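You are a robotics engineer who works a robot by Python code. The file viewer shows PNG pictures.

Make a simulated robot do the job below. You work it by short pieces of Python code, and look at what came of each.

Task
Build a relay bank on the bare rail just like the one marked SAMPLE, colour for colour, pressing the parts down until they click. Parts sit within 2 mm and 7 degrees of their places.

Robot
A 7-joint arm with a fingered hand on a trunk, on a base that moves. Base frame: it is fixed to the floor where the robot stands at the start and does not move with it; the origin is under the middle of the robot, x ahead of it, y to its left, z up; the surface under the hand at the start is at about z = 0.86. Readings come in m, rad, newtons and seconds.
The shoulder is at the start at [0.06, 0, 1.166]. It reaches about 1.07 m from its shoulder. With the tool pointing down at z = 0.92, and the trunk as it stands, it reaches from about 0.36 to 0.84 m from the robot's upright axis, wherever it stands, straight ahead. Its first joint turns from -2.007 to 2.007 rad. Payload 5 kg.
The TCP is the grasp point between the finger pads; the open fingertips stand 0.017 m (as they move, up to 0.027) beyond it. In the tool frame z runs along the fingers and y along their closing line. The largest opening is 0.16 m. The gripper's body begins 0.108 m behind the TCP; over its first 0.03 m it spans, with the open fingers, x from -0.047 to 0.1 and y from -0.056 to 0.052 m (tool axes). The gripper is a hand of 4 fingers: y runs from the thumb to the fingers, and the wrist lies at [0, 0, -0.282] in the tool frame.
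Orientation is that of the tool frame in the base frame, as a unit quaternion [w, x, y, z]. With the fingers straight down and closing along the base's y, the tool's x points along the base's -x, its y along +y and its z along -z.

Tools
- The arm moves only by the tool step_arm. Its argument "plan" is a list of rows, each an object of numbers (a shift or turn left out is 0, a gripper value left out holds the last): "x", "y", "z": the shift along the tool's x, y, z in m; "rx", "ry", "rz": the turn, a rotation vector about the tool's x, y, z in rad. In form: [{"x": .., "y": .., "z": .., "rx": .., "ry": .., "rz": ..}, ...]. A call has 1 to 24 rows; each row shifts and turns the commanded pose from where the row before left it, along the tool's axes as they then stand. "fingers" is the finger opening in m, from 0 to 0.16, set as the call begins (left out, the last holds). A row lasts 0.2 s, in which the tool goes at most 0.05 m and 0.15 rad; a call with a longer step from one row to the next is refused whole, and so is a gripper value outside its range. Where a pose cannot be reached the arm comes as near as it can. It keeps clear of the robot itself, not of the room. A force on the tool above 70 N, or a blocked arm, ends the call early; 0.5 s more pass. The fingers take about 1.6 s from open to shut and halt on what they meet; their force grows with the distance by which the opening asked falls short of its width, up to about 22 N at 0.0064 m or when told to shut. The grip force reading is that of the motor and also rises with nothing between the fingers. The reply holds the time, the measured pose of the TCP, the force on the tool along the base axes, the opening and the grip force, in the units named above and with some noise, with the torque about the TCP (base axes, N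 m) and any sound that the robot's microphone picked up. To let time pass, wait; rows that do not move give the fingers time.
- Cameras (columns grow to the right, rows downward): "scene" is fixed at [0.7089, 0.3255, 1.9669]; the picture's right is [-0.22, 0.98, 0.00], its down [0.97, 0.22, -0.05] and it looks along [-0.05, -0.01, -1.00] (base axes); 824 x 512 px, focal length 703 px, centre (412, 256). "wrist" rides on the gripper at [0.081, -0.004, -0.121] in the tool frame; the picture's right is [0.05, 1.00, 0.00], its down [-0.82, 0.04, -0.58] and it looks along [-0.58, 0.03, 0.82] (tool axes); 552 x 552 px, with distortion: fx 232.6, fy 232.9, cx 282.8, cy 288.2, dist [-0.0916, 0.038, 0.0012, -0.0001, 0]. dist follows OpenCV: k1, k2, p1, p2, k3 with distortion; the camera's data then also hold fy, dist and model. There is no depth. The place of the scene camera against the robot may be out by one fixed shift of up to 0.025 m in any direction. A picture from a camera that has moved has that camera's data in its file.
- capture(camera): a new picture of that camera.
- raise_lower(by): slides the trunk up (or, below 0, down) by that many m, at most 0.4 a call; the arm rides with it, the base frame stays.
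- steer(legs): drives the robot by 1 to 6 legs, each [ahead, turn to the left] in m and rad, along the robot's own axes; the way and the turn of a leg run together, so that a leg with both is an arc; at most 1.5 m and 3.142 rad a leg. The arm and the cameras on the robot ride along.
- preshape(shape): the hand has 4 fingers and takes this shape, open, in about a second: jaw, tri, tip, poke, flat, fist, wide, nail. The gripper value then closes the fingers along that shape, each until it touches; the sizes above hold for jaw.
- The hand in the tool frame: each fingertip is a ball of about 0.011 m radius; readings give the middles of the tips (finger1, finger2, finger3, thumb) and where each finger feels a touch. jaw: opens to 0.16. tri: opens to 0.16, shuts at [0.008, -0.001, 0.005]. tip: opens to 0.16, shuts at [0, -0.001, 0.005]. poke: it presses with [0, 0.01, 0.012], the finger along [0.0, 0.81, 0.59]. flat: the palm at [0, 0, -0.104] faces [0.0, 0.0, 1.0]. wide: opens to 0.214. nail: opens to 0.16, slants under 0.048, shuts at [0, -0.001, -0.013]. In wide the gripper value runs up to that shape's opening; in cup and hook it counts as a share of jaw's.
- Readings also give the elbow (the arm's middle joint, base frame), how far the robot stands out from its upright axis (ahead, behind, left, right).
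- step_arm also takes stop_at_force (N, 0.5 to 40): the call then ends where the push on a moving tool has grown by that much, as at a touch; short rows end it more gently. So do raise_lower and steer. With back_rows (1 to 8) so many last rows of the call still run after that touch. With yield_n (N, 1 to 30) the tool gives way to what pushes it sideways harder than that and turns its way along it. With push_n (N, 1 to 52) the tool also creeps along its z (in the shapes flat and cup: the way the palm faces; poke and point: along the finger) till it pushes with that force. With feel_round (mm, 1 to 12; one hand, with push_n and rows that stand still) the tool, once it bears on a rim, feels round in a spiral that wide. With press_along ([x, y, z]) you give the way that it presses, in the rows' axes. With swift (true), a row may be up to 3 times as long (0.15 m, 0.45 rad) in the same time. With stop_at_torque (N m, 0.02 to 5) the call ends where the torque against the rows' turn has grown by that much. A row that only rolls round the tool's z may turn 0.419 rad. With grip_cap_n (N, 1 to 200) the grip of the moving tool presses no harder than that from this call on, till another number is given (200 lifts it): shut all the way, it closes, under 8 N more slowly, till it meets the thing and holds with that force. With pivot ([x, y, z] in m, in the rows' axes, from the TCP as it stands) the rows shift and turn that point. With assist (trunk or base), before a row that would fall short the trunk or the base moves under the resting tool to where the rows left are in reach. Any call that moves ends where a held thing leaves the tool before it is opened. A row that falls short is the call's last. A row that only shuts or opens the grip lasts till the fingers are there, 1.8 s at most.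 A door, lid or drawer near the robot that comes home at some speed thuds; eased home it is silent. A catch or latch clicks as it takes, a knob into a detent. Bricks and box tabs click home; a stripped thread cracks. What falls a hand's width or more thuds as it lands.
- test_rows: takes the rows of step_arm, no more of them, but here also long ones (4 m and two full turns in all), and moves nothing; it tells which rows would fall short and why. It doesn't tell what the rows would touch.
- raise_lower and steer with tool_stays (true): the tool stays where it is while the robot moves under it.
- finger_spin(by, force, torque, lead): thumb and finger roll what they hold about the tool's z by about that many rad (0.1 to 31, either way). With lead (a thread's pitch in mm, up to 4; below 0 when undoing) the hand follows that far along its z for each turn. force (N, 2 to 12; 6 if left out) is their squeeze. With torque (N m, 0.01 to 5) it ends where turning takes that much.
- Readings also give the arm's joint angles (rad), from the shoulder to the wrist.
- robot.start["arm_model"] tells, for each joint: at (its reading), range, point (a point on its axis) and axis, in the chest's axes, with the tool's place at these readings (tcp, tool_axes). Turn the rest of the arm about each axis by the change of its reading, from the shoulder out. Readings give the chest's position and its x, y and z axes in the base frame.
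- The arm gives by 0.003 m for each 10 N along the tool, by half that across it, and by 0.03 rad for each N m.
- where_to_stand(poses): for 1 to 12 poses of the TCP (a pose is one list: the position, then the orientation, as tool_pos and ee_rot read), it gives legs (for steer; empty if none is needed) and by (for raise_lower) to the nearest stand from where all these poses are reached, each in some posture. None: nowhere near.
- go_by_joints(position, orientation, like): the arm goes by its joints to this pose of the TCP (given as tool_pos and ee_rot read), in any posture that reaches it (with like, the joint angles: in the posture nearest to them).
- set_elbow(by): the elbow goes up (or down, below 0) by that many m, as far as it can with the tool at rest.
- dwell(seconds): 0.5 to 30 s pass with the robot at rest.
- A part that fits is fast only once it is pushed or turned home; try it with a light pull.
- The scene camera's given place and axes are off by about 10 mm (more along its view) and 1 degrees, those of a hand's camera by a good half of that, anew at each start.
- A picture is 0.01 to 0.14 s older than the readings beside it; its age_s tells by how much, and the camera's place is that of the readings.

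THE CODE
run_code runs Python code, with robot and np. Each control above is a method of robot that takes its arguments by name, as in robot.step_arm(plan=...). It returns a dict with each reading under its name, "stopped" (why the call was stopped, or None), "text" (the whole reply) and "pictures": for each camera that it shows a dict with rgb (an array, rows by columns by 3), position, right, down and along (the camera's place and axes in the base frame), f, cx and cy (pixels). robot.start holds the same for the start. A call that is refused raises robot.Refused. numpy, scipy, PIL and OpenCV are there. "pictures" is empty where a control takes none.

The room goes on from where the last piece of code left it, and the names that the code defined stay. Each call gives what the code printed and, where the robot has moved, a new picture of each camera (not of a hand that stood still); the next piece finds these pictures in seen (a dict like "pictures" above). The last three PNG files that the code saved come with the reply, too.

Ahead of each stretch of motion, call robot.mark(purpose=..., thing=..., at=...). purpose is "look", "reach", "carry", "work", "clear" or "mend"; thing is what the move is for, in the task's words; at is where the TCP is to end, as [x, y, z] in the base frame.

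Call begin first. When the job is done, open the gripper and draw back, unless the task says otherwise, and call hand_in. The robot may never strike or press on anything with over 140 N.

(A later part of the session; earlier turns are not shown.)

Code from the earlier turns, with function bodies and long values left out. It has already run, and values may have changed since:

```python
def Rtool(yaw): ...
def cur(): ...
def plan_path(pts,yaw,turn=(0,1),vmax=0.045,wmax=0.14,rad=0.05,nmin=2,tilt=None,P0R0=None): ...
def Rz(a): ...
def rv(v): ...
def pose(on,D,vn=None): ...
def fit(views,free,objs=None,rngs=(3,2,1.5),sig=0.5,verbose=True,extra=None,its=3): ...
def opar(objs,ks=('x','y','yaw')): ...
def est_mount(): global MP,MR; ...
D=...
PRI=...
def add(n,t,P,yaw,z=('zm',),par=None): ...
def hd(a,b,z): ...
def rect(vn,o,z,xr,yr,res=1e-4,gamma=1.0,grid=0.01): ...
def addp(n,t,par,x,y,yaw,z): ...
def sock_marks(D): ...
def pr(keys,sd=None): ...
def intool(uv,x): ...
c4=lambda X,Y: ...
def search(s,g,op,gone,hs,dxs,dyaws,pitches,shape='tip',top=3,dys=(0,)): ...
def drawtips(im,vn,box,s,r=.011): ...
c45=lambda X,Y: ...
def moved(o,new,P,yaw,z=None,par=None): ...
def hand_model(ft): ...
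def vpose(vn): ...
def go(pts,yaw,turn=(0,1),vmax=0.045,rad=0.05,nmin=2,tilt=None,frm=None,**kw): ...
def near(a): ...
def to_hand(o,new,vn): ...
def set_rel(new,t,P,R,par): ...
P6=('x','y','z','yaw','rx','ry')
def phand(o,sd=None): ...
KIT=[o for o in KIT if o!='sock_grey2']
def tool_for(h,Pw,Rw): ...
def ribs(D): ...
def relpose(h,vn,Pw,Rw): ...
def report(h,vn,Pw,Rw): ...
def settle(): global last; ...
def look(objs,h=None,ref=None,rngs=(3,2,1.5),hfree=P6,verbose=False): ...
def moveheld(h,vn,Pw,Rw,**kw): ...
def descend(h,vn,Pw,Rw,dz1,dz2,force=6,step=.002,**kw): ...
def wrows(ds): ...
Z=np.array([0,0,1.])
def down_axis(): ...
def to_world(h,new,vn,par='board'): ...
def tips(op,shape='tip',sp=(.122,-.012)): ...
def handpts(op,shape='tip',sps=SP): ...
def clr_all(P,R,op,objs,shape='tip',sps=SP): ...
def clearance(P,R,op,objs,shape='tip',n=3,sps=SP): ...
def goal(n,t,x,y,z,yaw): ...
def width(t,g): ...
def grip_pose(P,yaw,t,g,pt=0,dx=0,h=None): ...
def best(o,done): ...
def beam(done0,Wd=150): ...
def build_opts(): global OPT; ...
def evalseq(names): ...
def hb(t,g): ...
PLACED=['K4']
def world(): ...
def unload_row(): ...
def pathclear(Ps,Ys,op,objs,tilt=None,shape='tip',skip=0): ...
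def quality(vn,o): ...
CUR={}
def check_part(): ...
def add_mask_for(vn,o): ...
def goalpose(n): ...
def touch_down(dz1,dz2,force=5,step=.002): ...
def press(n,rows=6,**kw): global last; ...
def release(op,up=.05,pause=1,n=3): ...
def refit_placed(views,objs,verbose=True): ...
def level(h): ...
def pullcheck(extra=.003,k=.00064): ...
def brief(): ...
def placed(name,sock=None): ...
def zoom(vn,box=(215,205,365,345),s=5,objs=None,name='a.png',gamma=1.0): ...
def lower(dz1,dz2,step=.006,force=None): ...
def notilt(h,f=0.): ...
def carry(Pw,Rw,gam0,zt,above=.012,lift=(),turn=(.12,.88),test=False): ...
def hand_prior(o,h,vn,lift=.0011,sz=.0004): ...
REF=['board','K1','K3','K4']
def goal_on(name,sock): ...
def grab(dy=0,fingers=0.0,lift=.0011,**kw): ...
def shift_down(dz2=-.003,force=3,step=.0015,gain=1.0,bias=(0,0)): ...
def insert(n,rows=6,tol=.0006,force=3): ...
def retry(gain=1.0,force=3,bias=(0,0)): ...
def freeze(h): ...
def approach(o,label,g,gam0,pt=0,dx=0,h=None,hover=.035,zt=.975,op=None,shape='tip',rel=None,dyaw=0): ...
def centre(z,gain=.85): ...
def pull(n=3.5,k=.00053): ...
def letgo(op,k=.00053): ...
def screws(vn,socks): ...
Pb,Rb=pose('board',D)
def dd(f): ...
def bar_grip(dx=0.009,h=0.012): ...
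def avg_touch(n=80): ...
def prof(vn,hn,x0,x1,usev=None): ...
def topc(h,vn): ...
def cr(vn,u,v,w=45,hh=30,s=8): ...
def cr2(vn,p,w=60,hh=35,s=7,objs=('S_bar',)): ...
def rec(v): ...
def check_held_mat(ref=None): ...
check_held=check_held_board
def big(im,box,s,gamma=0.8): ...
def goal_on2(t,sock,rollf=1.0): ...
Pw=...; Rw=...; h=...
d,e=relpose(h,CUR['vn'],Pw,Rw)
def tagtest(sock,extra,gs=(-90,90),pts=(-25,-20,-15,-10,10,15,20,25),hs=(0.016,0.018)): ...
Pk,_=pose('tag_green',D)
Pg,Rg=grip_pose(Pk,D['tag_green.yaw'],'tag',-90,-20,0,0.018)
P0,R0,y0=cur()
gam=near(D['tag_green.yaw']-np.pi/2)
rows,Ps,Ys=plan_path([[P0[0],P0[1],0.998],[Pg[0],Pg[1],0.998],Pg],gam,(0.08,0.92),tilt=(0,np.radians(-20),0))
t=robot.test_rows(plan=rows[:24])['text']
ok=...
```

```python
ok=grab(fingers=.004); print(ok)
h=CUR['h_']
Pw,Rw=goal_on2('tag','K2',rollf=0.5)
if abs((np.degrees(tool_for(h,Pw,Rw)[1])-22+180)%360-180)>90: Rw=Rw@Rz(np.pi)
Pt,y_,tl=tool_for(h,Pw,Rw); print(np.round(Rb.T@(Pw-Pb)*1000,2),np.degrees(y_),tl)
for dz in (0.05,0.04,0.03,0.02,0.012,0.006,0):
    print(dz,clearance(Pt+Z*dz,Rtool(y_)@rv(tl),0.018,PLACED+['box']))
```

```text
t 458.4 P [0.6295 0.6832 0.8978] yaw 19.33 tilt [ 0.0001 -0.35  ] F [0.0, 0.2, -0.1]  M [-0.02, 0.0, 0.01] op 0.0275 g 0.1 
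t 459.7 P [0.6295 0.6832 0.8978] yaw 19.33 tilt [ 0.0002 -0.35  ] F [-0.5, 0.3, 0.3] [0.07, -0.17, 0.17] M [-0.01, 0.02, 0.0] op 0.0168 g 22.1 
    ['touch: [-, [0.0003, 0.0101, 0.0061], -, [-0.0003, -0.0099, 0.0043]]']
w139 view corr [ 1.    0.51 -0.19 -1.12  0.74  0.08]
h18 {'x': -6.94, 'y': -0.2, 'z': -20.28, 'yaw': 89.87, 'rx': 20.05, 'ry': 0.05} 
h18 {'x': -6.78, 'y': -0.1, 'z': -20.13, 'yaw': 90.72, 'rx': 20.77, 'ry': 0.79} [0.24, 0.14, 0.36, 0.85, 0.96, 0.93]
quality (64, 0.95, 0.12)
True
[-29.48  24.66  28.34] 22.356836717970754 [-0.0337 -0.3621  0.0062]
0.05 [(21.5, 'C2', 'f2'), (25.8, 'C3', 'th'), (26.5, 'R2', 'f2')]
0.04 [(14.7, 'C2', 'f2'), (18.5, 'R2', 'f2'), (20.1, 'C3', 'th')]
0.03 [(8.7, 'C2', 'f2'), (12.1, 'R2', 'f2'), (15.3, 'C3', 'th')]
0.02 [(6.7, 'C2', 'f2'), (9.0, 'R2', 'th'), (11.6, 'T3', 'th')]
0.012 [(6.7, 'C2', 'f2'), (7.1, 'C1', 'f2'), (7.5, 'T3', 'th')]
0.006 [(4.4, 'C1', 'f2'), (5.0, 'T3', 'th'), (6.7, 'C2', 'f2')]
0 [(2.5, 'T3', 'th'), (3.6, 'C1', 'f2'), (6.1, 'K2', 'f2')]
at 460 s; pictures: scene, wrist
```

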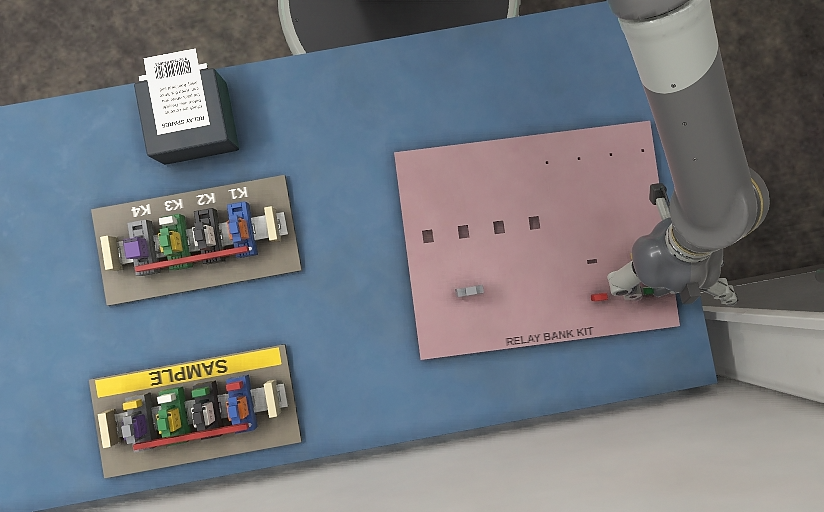

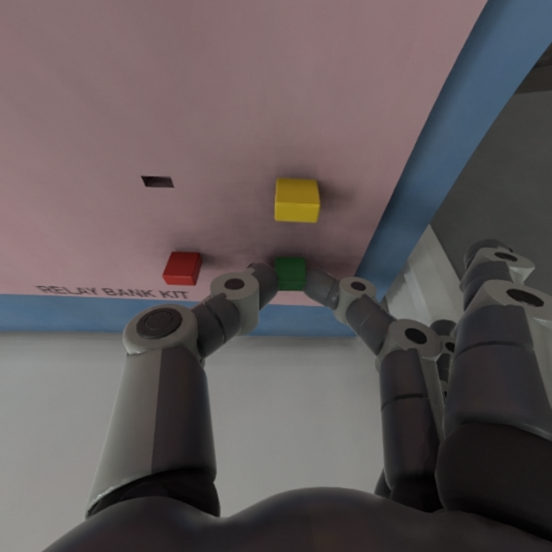

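```python
Pw,Rw=goal_on2('tag','K2',rollf=0.0)
if abs((np.degrees(tool_for(h,Pw,Rw)[1])-22+180)%360-180)>90: Rw=Rw@Rz(np.pi)
D[h+'.ry']=np.radians(0.5)
carry(Pw,Rw,22,1.005,above=.02,lift=(.004,.008))
zoom(CUR['vn'],box=(200,190,380,340),s=4,objs=PLACED+[h],name='a.png',gamma=0.7)
```

```text
rows 20 path clearance ((7.3, 'C2', 'f2'), 19)
t 464.6 P [0.6578 0.0097 0.9383] yaw 22.06 tilt [-0.0163 -0.3632] F [0.1, 0.8, 0.0]  M [-0.01, 0.0, 0.01] op 0.0169 g 22.0 
    ['touch: [-, [0.0001, 0.0101, 0.0048], -, [-0.0006, -0.0098, 0.0045]]']
h18 {'x': -6.93, 'y': -0.21, 'z': -19.97, 'yaw': 90.17, 'rx': 21.39, 'ry': 0.19} [0.22, 0.13, 0.37, 0.9, 1.07, 0.98]
w140 view corr [-0.46  0.66  1.28 -0.22  1.94  0.01]
quality (64, 0.72, 0.21)
offset mm [ 0.69  3.51 17.85] deg [ 0.59 -0.66 -0.76]
at 465 s; pictures: scene, wrist, a.png
```

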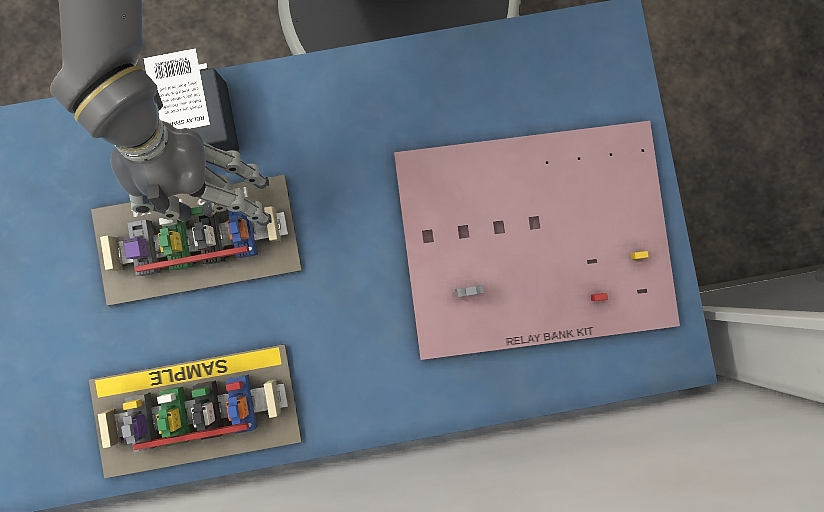

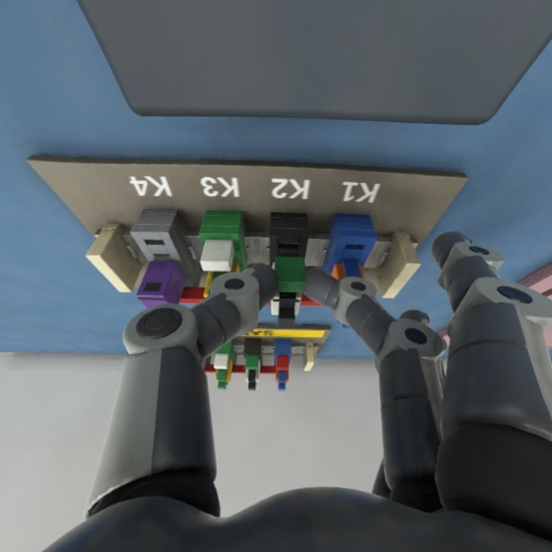

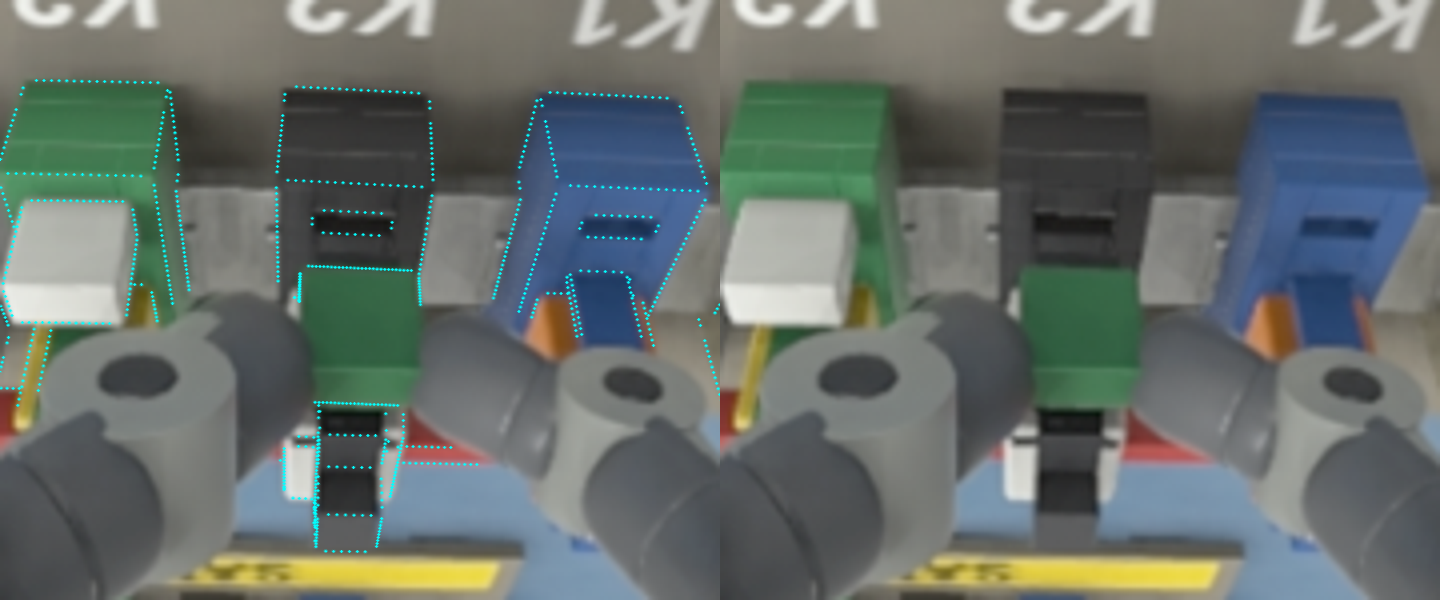

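```python
D[h+'.rx']=np.radians(20.9); D[h+'.x']=-0.00685; D[h+'.z']=-0.0201
freeze(h)
vn=CUR['vn']; sd=fit([vn],opar([h],P6),[h],(2,1.5),verbose=False); phand(h,sd); report(h,vn,Pw,Rw)
centre(.0105,gain=0.9)
```

```text
h18 {'x': -6.89, 'y': -0.2, 'z': -20.02, 'yaw': 90.21, 'rx': 20.96, 'ry': 0.21} [0.13, 0.1, 0.24, 0.33, 0.28, 0.28]
offset mm [ 0.7   3.46 17.81] deg [ 0.16 -0.62 -0.72]
t 466.1 P [0.6608 0.011  0.9318] yaw 22.89 tilt [-0.0151 -0.3612] F [-0.1, 0.5, 0.1] [0.45, 0.29, -0.21] M [0.02, -0.01, -0.04] op 0.0169 g 22.5 
    ['touch: [-, [-0.0004, 0.0099, 0.0053], -, [-0.0009, -0.0095, 0.0043]]']
h18 {'x': -6.88, 'y': -0.29, 'z': -19.96, 'yaw': 90.2, 'rx': 20.97, 'ry': 0.21} [0.13, 0.13, 0.24, 0.33, 0.28, 0.28]
w141 view corr [-1.21  0.17  1.09 -0.05  1.19  0.98]
quality (64, 0.59, 0.39)
offset mm [ 0.24  0.65 10.58] deg [ 0.31 -0.57  0.16]
at 466 s; pictures: scene, wrist
```

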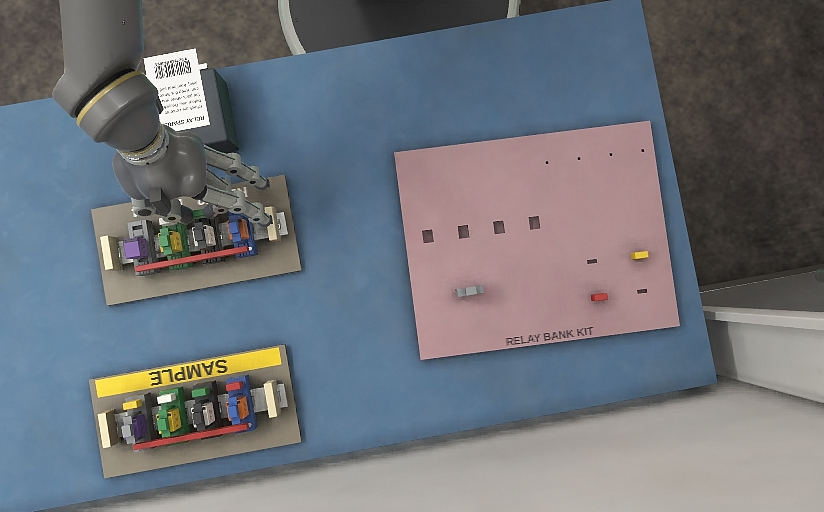

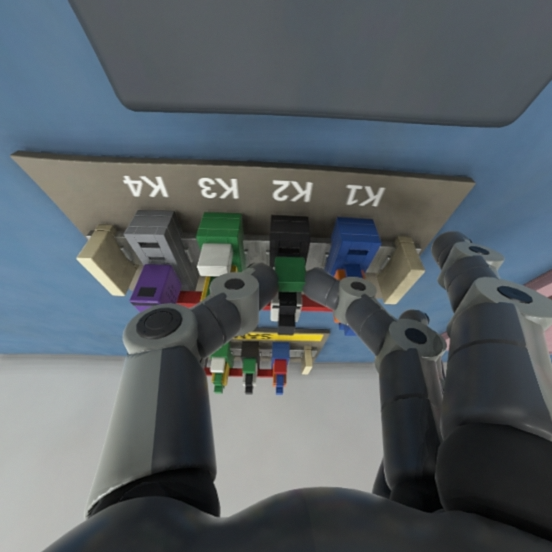

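```python
shift_down(gain=0.85); print(CUR['snap'])
zoom(CUR['vn'],box=(240,200,340,320),s=7,objs=PLACED+[h],name='a.png',gamma=0.6)
```

```text
t 468.3 P [0.6621 0.0107 0.9262] yaw 22.90 tilt [-0.015  -0.3611] F [0.1, -0.5, -0.6]  M [-0.01, -0.01, 0.04] op 0.0172 g 22.1 STOP stopped in row 8: the force on the tool changed by as much as was aske
    ['touch: [-, [-0.0005, 0.0105, 0.005], -, [-0.0003, -0.0095, 0.0041]]']
h18 {'x': -6.95, 'y': -0.28, 'z': -20.01, 'yaw': 90.15, 'rx': 20.96, 'ry': 0.2} [0.13, 0.09, 0.24, 0.33, 0.28, 0.28]
w142 view corr [-1.16  0.69  0.64  0.2   0.69  0.56]
quality (64, 0.69, 0.32)
offset mm [ 0.14 -0.5   4.46] deg [ 0.22 -0.63  0.09]
False
at 468 s; pictures: scene, wrist, a.png
```

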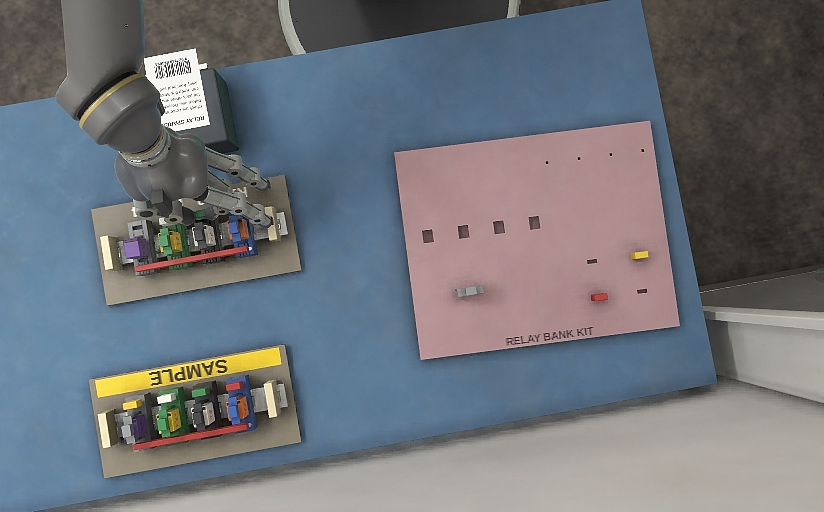

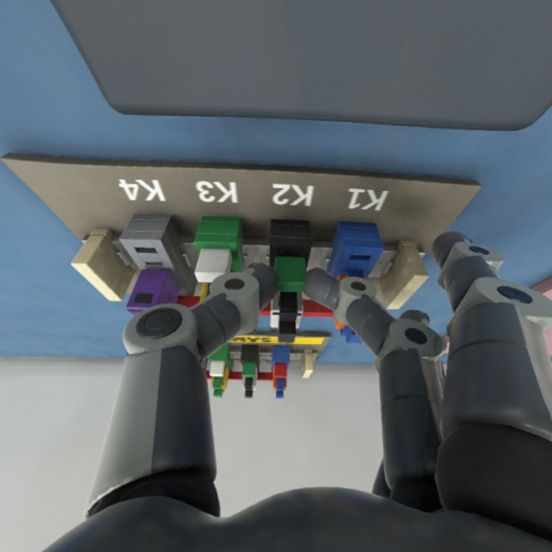

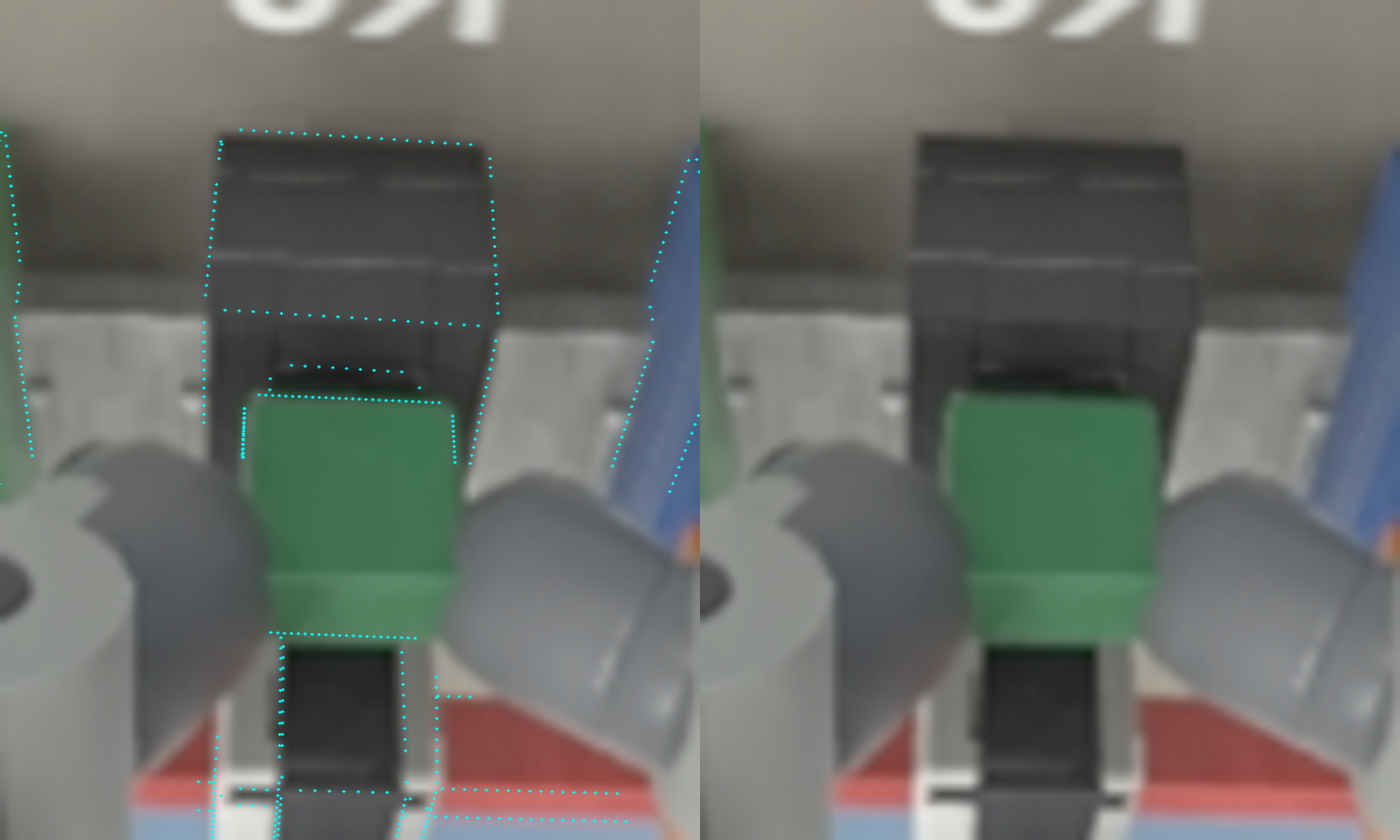

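```python
dd(letgo)
ok=press(15,6); print(ok); check_held()
if ok:
    held=pull(4)
    if held:
        placed('T2'); letgo(.0235)
```

```text
letgo : cur () 0 [] =>P0; robot mark 'clear' CUR 'label' [] P0 Z 0.035 * + x =>x; round float x () 4 () <JUMP_BACKWAR> =>x; ('purpose', 'thing', 'at') () min 0 last get 'mean force' last 'contact_force' [] () 2 [] () =>f; run wrows Z min f, k * -0.001 () * Z 0.001 * Z 0.004 * Z 0.013 * Z 0.018 * () op ('fingers',) () brief () last 'stopped' [] <POP_JUMP_IF_> 'touch' last 'text' [] <POP_JUMP_IF_> 'pop' last 'text' [] <POP_JUMP_IF_>  RET =>x; 

t 469.6 P [0.6621 0.0107 0.9188] yaw 22.98 tilt [-0.0136 -0.3661] F [-1.5, 0.2, 14.9] [-0.94, 0.14, 8.01] M [0.09, -0.01, 0.03] op 0.018 g 22.1 
    ['touch: [-, [-0.0005, 0.0104, 0.0045], -, [-0.0001, -0.0103, 0.0021]]', 'heard: snap']
True
h18 {'x': -6.38, 'y': 0.43, 'z': -19.25, 'yaw': 90.19, 'rx': 21.07, 'ry': 0.19} [0.17, 0.13, 0.24, 0.34, 0.28, 0.29]
w143 view corr [-1.69 -0.5   0.73  0.91  0.08  1.03]
quality (34, 0.47, 0.69)
offset mm [ 0.1  -0.94 -1.27] deg [ 0.11 -0.53  0.13]
t 470.5 P [0.6618 0.0112 0.9207] yaw 22.87 tilt [-0.0164 -0.3619] F [0.1, 0.3, -3.4] [0.57, -0.5, -2.93] M [-0.04, 0.03, 0.0] op 0.0174 g 22.3 
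    ['touch: [-, [0.0005, 0.01, 0.0051], -, [0.0, -0.0099, 0.0024]]']
held -2.93
T2 {'x': -29.08, 'y': 24.76, 'z': 28.34, 'yaw': 90.3, 'rx': 0.0, 'ry': 0.0} 
t 472.0 P [0.663  0.0122 0.958 ] yaw 22.90 tilt [-0.013  -0.3622] F [-0.4, -0.3, -0.3]  M [0.02, 0.02, 0.0] op 0.0251 g 0.1
at 472 s; pictures: scene, wrist
```

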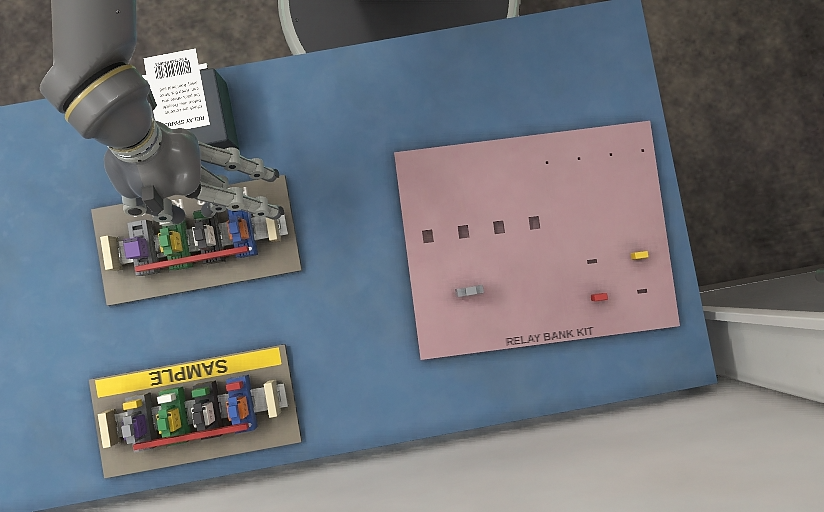

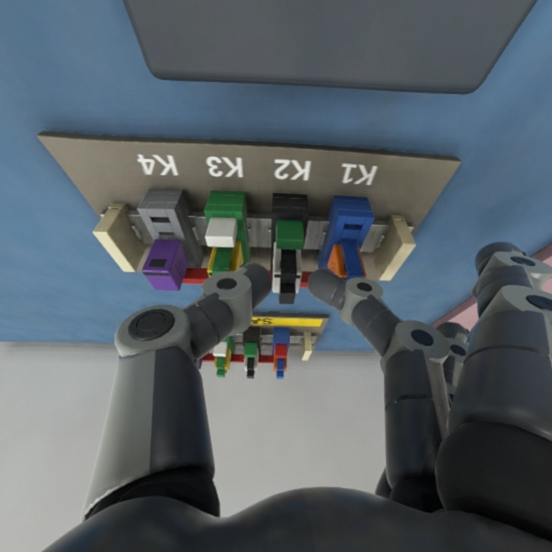

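```python
vn=look(PLACED+['board'],ref=REF)
for p_ in P6: PRI.pop('T2.'+p_,None)
PRI['T2.z']=(0.0284,0.0003); PRI['T2.rx']=(0,0.02); PRI['T2.ry']=(0,0.03)
sd=fit([vn],opar(['T2'],P6),['T2'],(2,1.5),verbose=False); phand('T2',sd)
Pg,Rg=goal_on2('tag','K1',0); yg=np.arctan2(Rg[1,0],Rg[0,0])
for dz in (0.02,0.012,0): print(dz,[clearance(*grip_pose(Pg+Z*dz,yg,'tag',-90,-12,0,0.017),op,PLACED+['box']) for op in (0.018,0.024)])
ok=approach('tag_red','red tag',-90,20,pt=-12,h=.018,zt=0.998,op=.027,hover=0.03); print(ok)
zoom(CUR['vn'],box=(230,200,350,320),s=6,objs=KIT,name='a.png',gamma=0.8)
```

```text
w144 view corr [-1.48  0.43  1.5  -0.47 -0.33  1.12]
T2 {'x': -29.66, 'y': 24.42, 'z': 28.51, 'yaw': 87.41, 'rx': 0.64, 'ry': 2.0} [0.33, 0.14, 0.29, 1.53, 0.89, 0.9]
0.02 [[(8.1, 'C1', 'th'), (9.5, 'R1', 'th'), (12.7, 'T2', 'th')], [(10.4, 'C1', 'th'), (10.5, 'T2', 'th'), (11.0, 'R1', 'th')]]
0.012 [[(8.1, 'C1', 'th'), (8.4, 'T2', 'th'), (9.1, 'R1', 'th')], [(5.7, 'T2', 'th'), (10.4, 'C1', 'th'), (10.5, 'C2', 'th')]]
0 [[(3.8, 'T2', 'th'), (6.4, 'K1', 'f2'), (6.6, 'C2', 'th')], [(1.2, 'T2', 'th'), (5.1, 'C2', 'th'), (7.7, 'K1', 'f2')]]
rows 18 path clearance ((18.2, 'tag_red', 'f2'), 17) grip clearance [(8.5, 'tag_yellow', 'f1'), (103.2, 'clip_grey', 'th')]
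t 476.0 P [0.6522 0.6181 0.927 ] yaw 20.26 tilt [-0.0007 -0.2111] F [0.1, 0.1, -0.6]  M [0.0, 0.04, 0.0] op 0.0262 g 0.0 
w145 view corr [ 0.27  0.56  0.31 -0.65  1.29  1.06]
tag_red moved [ 0.06 -0.07  0.  ] 0.38 quality (57, 0.98, 0.2) tips [[0.0299, 0.1243, -0.0133], [0.0007, 0.024, 0.0061], [-0.0297, 0.1251, -0.0154], [-0.0013, -0.0266, 0.0038]]
True
at 477 s; pictures: scene, wrist, a.png
```

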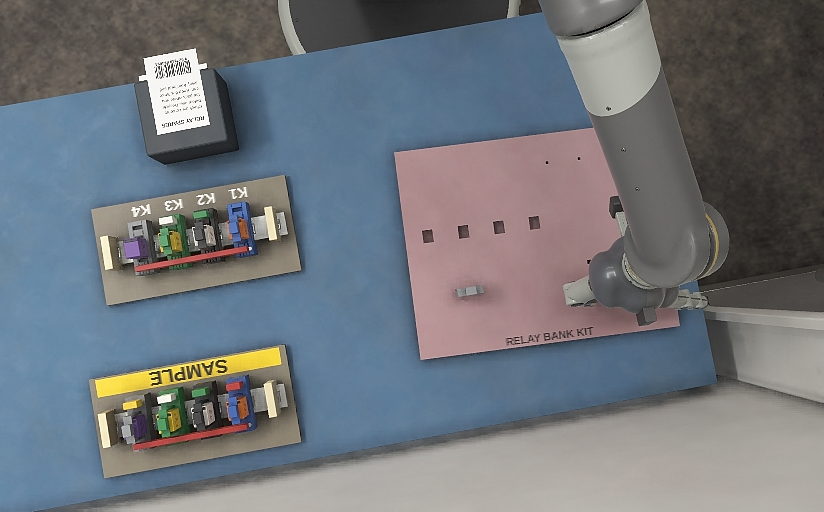

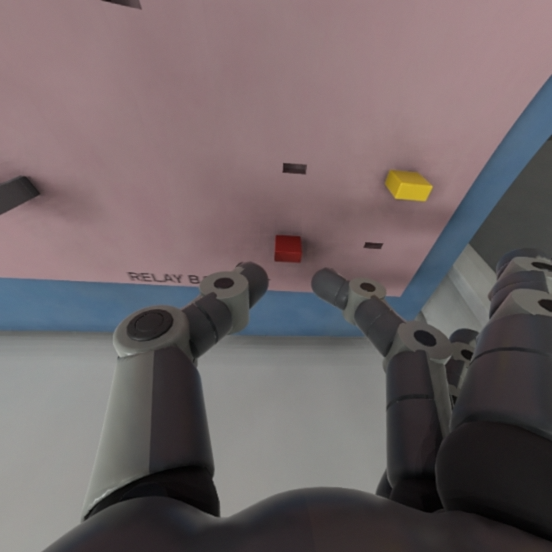

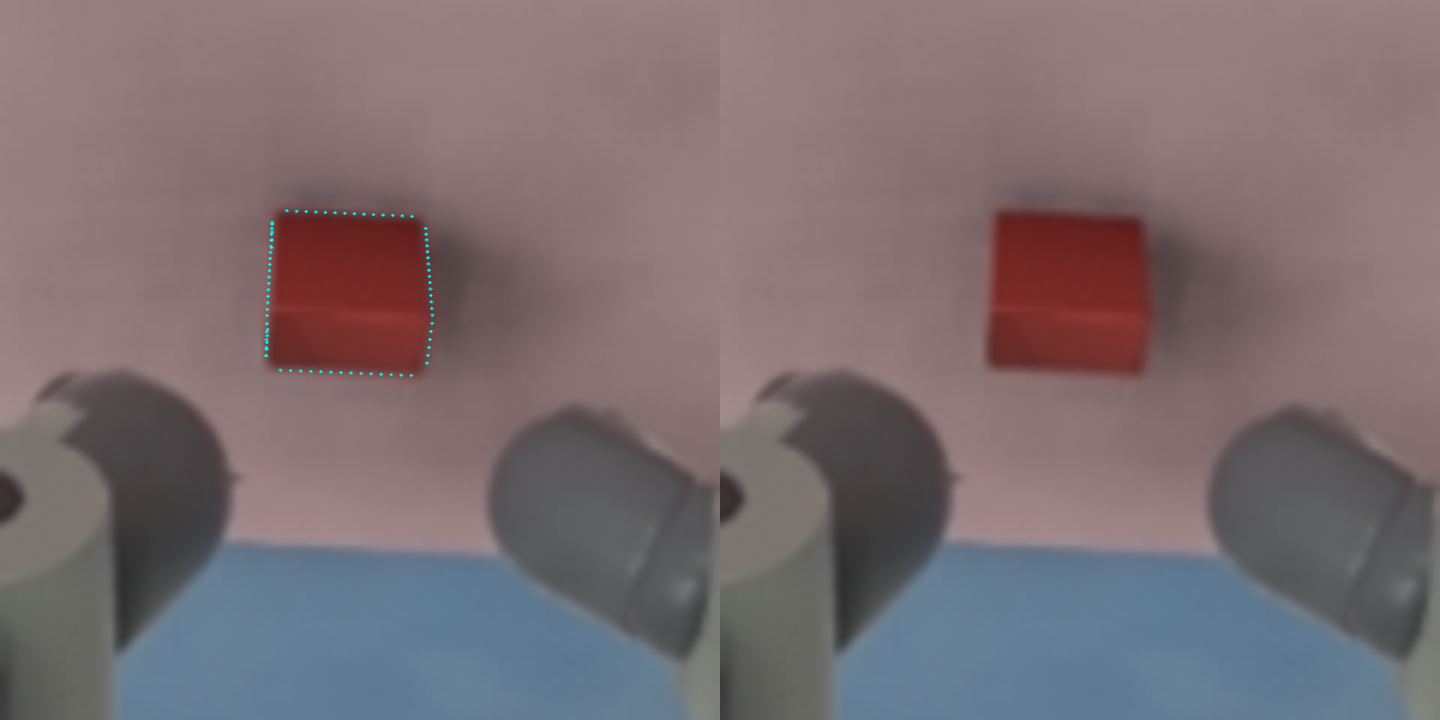

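```python
D['T2.yaw']=np.radians(89.5)
ok=grab(fingers=.004); print(ok)
if ok:
    h=CUR['h_']
    Pw,Rw=goal_on2('tag','K1',rollf=0.0)
    if abs((np.degrees(tool_for(h,Pw,Rw)[1])-22+180)%360-180)>90: Rw=Rw@Rz(np.pi)
    D[h+'.ry']*=0.5; freeze(h)
    print(np.round(Rb.T@(Pw-Pb)*1000,2),tool_for(h,Pw,Rw))
    carry(Pw,Rw,22,1.005,above=.02,lift=(.004,.008))
    zoom(CUR['vn'],box=(200,190,380,340),s=4,objs=PLACED+[h],name='a.png',gamma=0.7)
```

```text
t 478.2 P [0.6522 0.6173 0.8963] yaw 20.73 tilt [ 0.0004 -0.2097] F [-0.4, 0.0, 0.8]  M [0.01, -0.05, -0.01] op 0.0262 g 0.1 
t 479.5 P [0.6522 0.6173 0.8966] yaw 20.74 tilt [-0.0006 -0.2111] F [0.3, -0.5, 0.2] [0.04, 0.02, -0.2] M [0.01, 0.01, -0.01] op 0.0159 g 22.0 
    ['touch: [-, [0.0, 0.0106, 0.0049], -, [0.0006, -0.0095, 0.0035]]']
w146 view corr [-0.41  0.02  0.63 -0.12 -0.03  0.21]
h19 {'x': -2.84, 'y': 0.0, 'z': -20.61, 'yaw': 89.9, 'rx': 12.07, 'ry': 0.05} 
h19 {'x': -2.68, 'y': -0.15, 'z': -20.6, 'yaw': 90.11, 'rx': 11.83, 'ry': 0.35} [0.23, 0.15, 0.37, 0.82, 0.75, 0.96]
quality (57, 0.93, 0.09)
True
[-30.46  75.    27.98] (array([0.6399, 0.0567, 0.9199]), np.float64(0.3947160603226237), array([-0.0034, -0.2066,  0.0004]))
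rows 18 path clearance ((8.8, 'C1', 'th'), 17)
t 484.0 P [0.6404 0.0571 0.9419] yaw 22.51 tilt [-0.0011 -0.2004] F [-0.3, 0.2, -0.7]  M [0.01, -0.03, -0.02] op 0.016 g 21.8 
    ['touch: [-, [-0.0003, 0.01, 0.0048], -, [-0.0003, -0.01, 0.0044]]']
h19 {'x': -2.73, 'y': 0.41, 'z': -20.61, 'yaw': 90.11, 'rx': 11.95, 'ry': 0.16} [0.14, 0.08, 0.24, 0.32, 0.28, 0.28]
w147 view corr [-1.13  0.07  1.84  0.06  1.05  1.73]
quality (63, 0.73, 0.25)
offset mm [ 0.94  0.76 20.6 ] deg [ 0.51  0.06 -0.1 ]
at 485 s; pictures: scene, wrist, a.png
```

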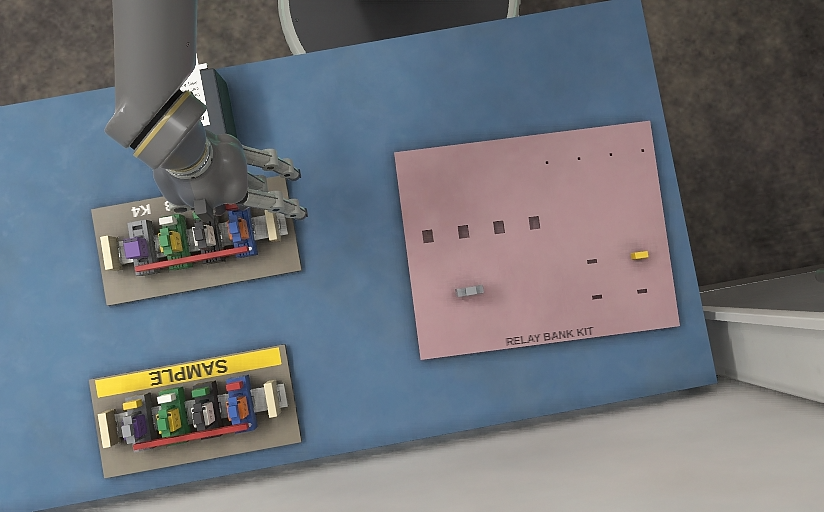

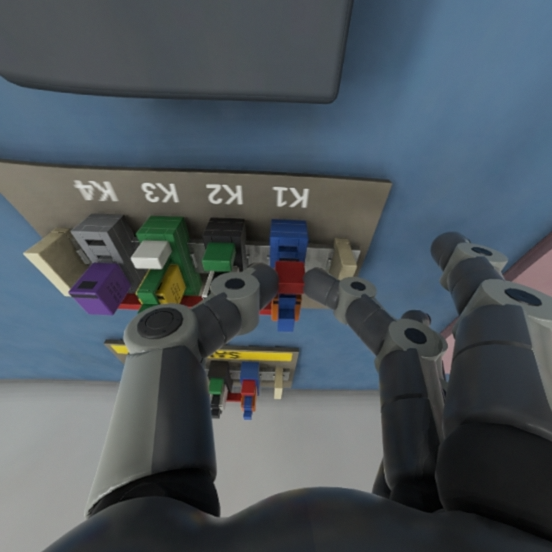

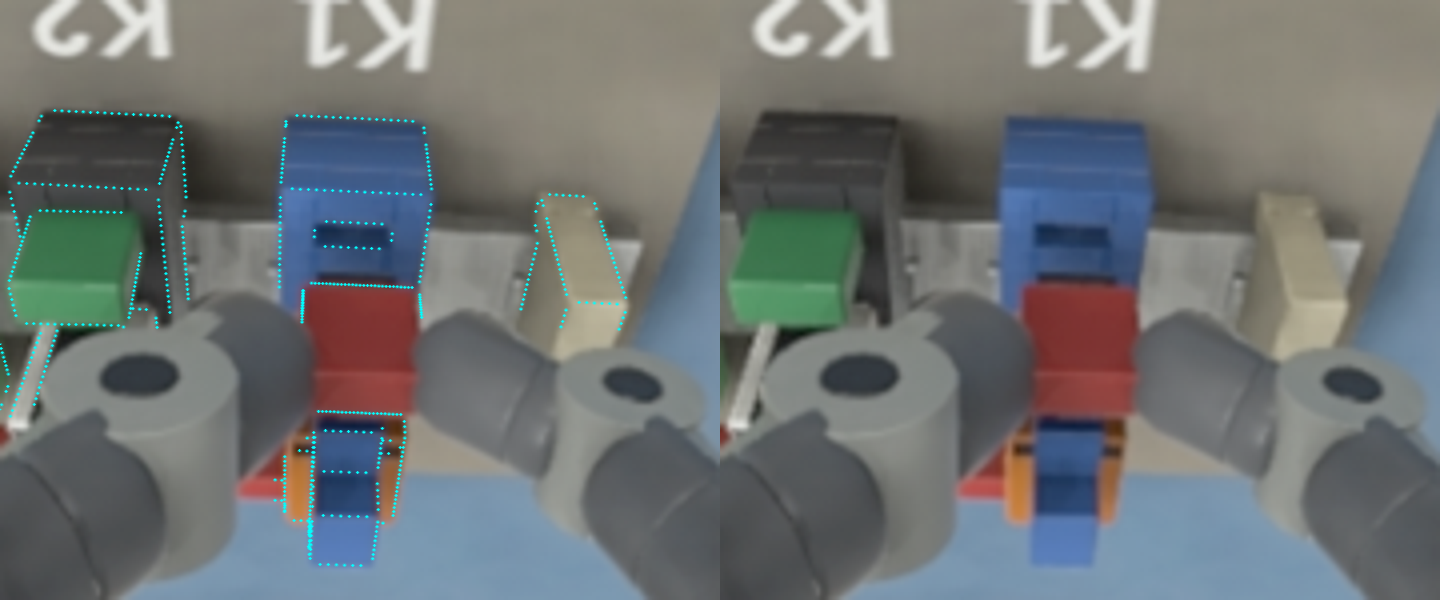

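```python
centre(.0105,gain=0.85)
d,e=relpose(h,CUR['vn'],Pw,Rw)
if np.hypot(d[0],d[1])<0.0011:
    shift_down(gain=0.75); print(CUR['snap'])
    zoom(CUR['vn'],box=(240,200,340,320),s=7,objs=PLACED+[h],name='a.png',gamma=0.6)
```

```text
t 485.5 P [0.6417 0.0561 0.9315] yaw 22.48 tilt [-0.0018 -0.1995] F [0.9, 0.1, 0.2] [-0.09, 0.17, -0.51] M [-0.02, 0.01, -0.02] op 0.016 g 22.0 
    ['touch: [-, [0.0004, 0.0101, 0.0048], -, [-0.0003, -0.0101, 0.0044]]']
h19 {'x': -2.44, 'y': 0.48, 'z': -20.15, 'yaw': 90.12, 'rx': 12.06, 'ry': 0.17} [0.15, 0.09, 0.22, 0.33, 0.28, 0.28]
w148 view corr [-2.21 -0.03  0.87  0.07 -0.2  -0.12]
quality (62, 0.6, 0.43)
offset mm [-0.35  0.04 11.25] deg [ 0.65  0.08 -0.09]
t 487.6 P [0.642  0.0566 0.9263] yaw 22.49 tilt [-0.0017 -0.1997] F [-0.2, 0.7, 0.2]  M [0.02, 0.01, -0.02] op 0.0161 g 22.1 STOP stopped in row 8: the force on the tool changed by as much as was aske
    ['touch: [-, [-0.0001, 0.0097, 0.005], -, [-0.0005, -0.0101, 0.0043]]']
h19 {'x': -2.76, 'y': -0.05, 'z': -20.46, 'yaw': 90.09, 'rx': 11.94, 'ry': 0.18} [0.13, 0.09, 0.23, 0.32, 0.28, 0.28]
w149 view corr [-2.09  0.12  0.21 -0.07  0.4   0.06]
quality (62, 0.71, 0.22)
offset mm [-0.4  -0.38  5.39] deg [ 0.56  0.09 -0.14]
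False
at 488 s; pictures: scene, wrist, a.png
```

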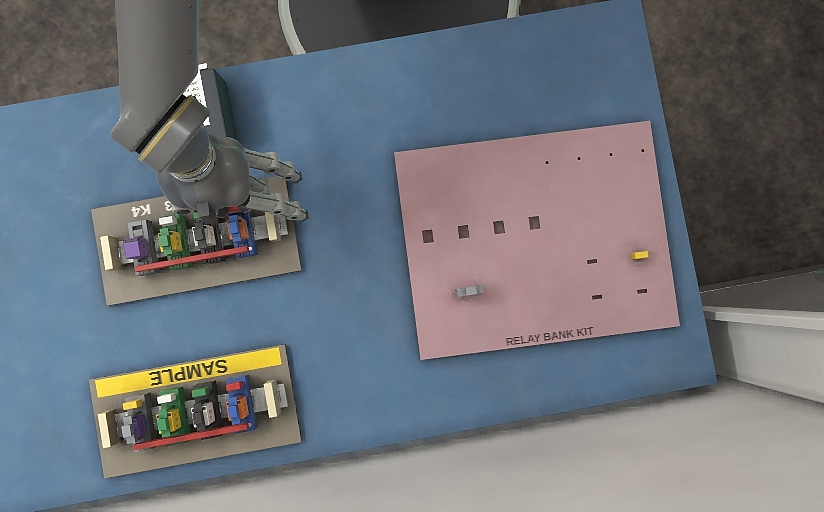

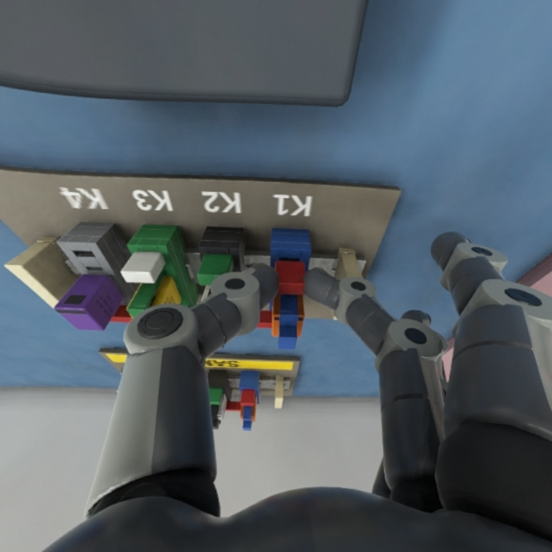

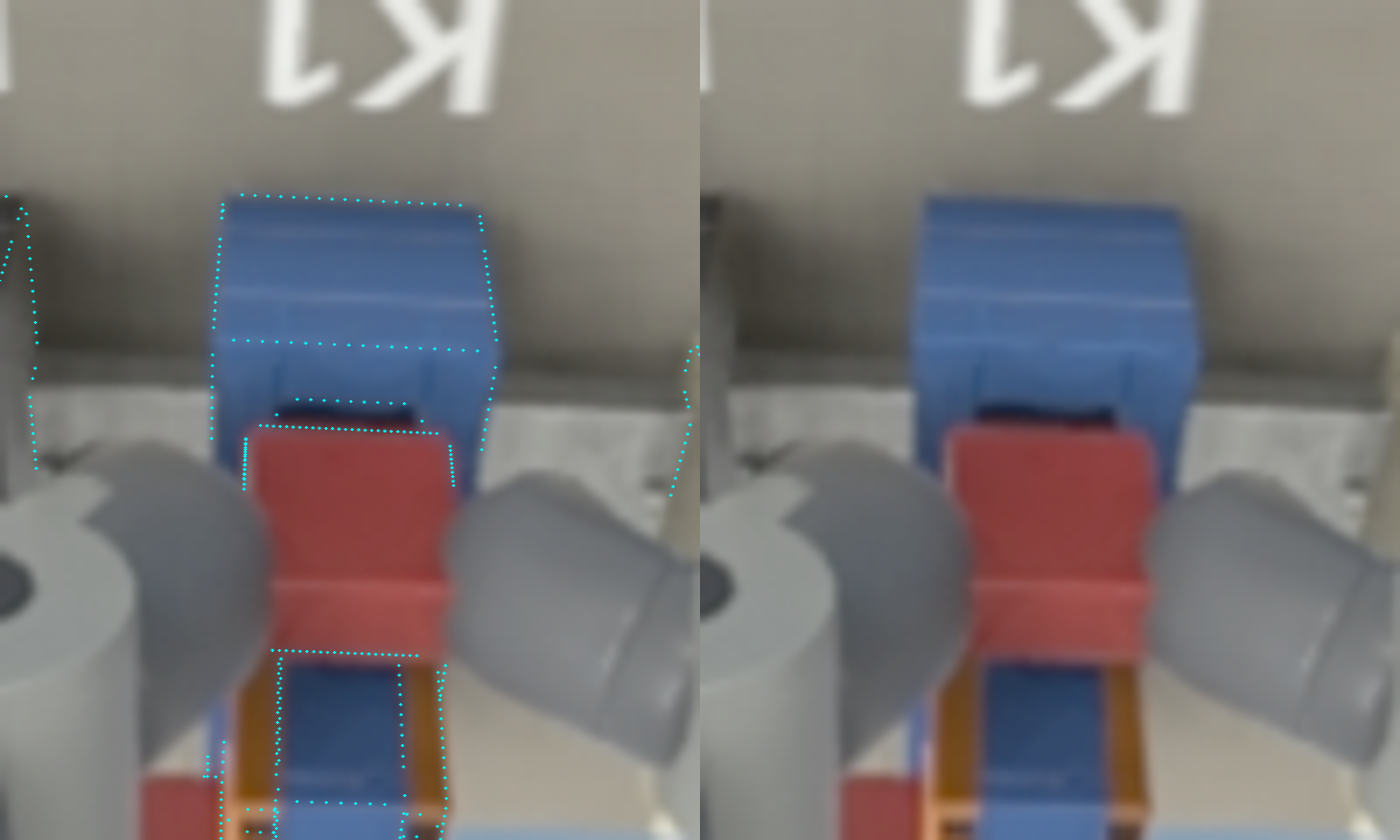

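```python
ok=press(15,6); print(ok); check_held()
if ok:
    held=pull(4)
    if held:
        placed('T1'); letgo(.0235)
        vn=look(PLACED+['board'],ref=REF)
        for p_ in P6: PRI.pop('T1.'+p_,None)
        PRI['T1.z']=(0.028,0.0003); PRI['T1.rx']=(0,0.02); PRI['T1.ry']=(0,0.03); PRI['T1.yaw']=(D['T1.yaw'],0.02)
        sd=fit([vn],opar(['T1'],P6),['T1'],(2,1.5),verbose=False); phand('T1',sd)
```

```text
t 489.1 P [0.642  0.0563 0.9198] yaw 22.53 tilt [-0.0008 -0.2032] F [-2.0, 0.2, 13.3] [-1.08, 0.38, 8.18] M [0.06, 0.06, 0.01] op 0.0164 g 22.2 
    ['touch: [-, [0.0002, 0.0107, 0.0061], -, [0.0005, -0.0092, 0.0023]]', 'heard: snap']
True
h19 {'x': -2.19, 'y': 0.65, 'z': -19.71, 'yaw': 90.1, 'rx': 12.08, 'ry': 0.17} [0.16, 0.14, 0.23, 0.34, 0.28, 0.28]
w150 view corr [-0.55  0.9   0.8  -0.22  0.57  1.19]
quality (32, 0.91, 0.46)
offset mm [-0.02 -0.91 -0.58] deg [ 0.41  0.15 -0.11]
t 489.9 P [0.6411 0.0564 0.9203] yaw 22.57 tilt [-0.0019 -0.1983] F [-0.5, -2.0, -3.1] [-0.43, -0.97, -2.37] M [0.0, 0.02, -0.02] op 0.0162 g 22.3 
    ['touch: [-, [0.0003, 0.0107, 0.0052], -, [-0.0002, -0.0092, 0.0036]]']
t 490.6 P [0.6413 0.0566 0.9205] yaw 22.60 tilt [-0.0019 -0.1983] F [-0.2, 0.8, -4.6] [-0.66, -0.6, -4.36] M [0.0, 0.06, 0.01] op 0.0162 g 22.0 
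    ['touch: [-, [-0.0006, 0.0099, 0.0047], -, [0.0001, -0.0102, 0.0045]]']
held -4.36
T1 {'x': -30.06, 'y': 74.97, 'z': 27.98, 'yaw': 89.88, 'rx': 0.0, 'ry': 0.0} 
t 492.1 P [0.6412 0.0566 0.9553] yaw 22.62 tilt [-0.0019 -0.2007] F [0.3, 0.5, 0.4]  M [-0.01, 0.03, 0.01] op 0.0228 g 0.0 
w151 view corr [-3.02  0.11  0.23  0.32 -1.53  0.21]
T1 {'x': -29.81, 'y': 74.86, 'z': 28.1, 'yaw': 89.92, 'rx': 0.92, 'ry': 0.17} [0.25, 0.17, 0.29, 0.82, 0.88, 0.73]
at 492 s; pictures: scene, wrist
```

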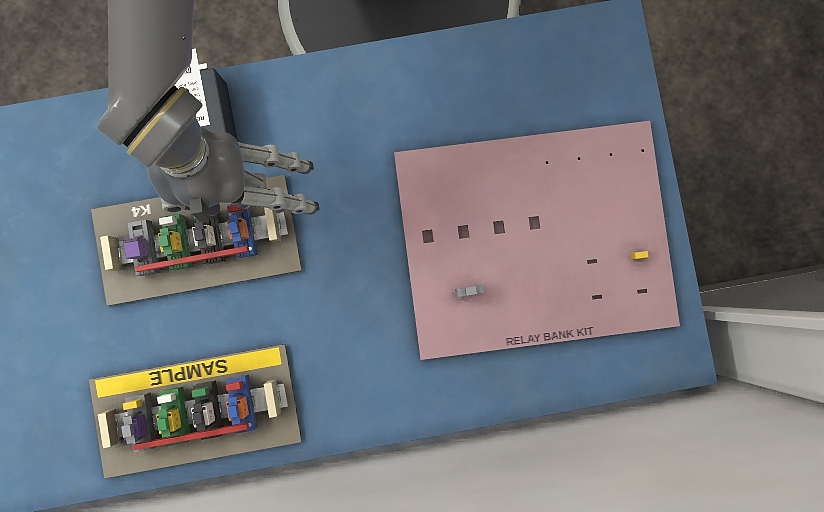

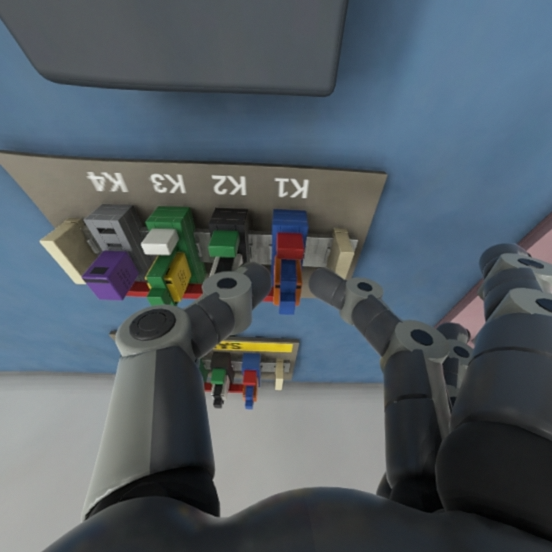

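```python
vs=['w140','w141','w142','w144','w147','w148','w151']
Dsave=dict(D)
sd=fit(vs,['K4.x','K4.y','K4.yaw','K4.rx']+['R4.x','R4.y','R4.yaw','R4.rx','R4.ry'],['K4','R4'],(2,1.5),verbose=False); phand('K4',sd); phand('R4',sd)
print([quality(v,'K4') for v in vs])
K4fit={k:D[k] for k in D if k.startswith(('K4.','R4.'))}
D.update(Dsave)
ok=approach('clip_grey','grey clip',-90,21,zt=0.998); print(ok)
zoom(CUR['vn'],box=(220,200,360,340),s=5,objs=KIT,name='a.png',gamma=0.7)
```

```text
K4 {'x': 0.16, 'y': -75.38, 'z': 1.41, 'yaw': -0.16, 'rx': -0.05, 'ry': -0.13} [0.03, 0.06, 0.07, 0.12]
R4 {'x': 4.54, 'y': -76.71, 'z': 27.96, 'yaw': 179.08, 'rx': 1.55, 'ry': 2.71} [0.15, 0.11, 0.34, 0.26, 0.21]
[(154, 0.74, 0.22), (160, 0.75, 0.3), (160, 0.77, 0.27), (145, 0.83, 0.23), (114, 0.87, 0.18), (116, 0.78, 0.19), (108, 0.86, 0.22)]
rows 12 path clearance ((22.7, 'clip_grey', 'f2'), 11) grip clearance [(99, 'tag_yellow', '')]
t 495.0 P [0.6855 0.4231 0.9539] yaw 21.71 tilt [-0.0013  0.0018] F [-0.3, 0.1, -0.3]  M [-0.01, -0.03, -0.01] op 0.047 g 0.1 
w152 view corr [-0.01 -0.8   0.29 -0.    0.21  0.37]
clip_grey moved [0.05 0.04 0.  ] -0.2 quality (185, 0.56, 0.16) tips [[0.0298, 0.124, -0.0146], [-0.0001, 0.0336, 0.0069], [-0.0301, 0.1239, -0.0155], [0.0, -0.0372, 0.0044]]
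True
at 495 s; pictures: scene, wrist, a.png
```

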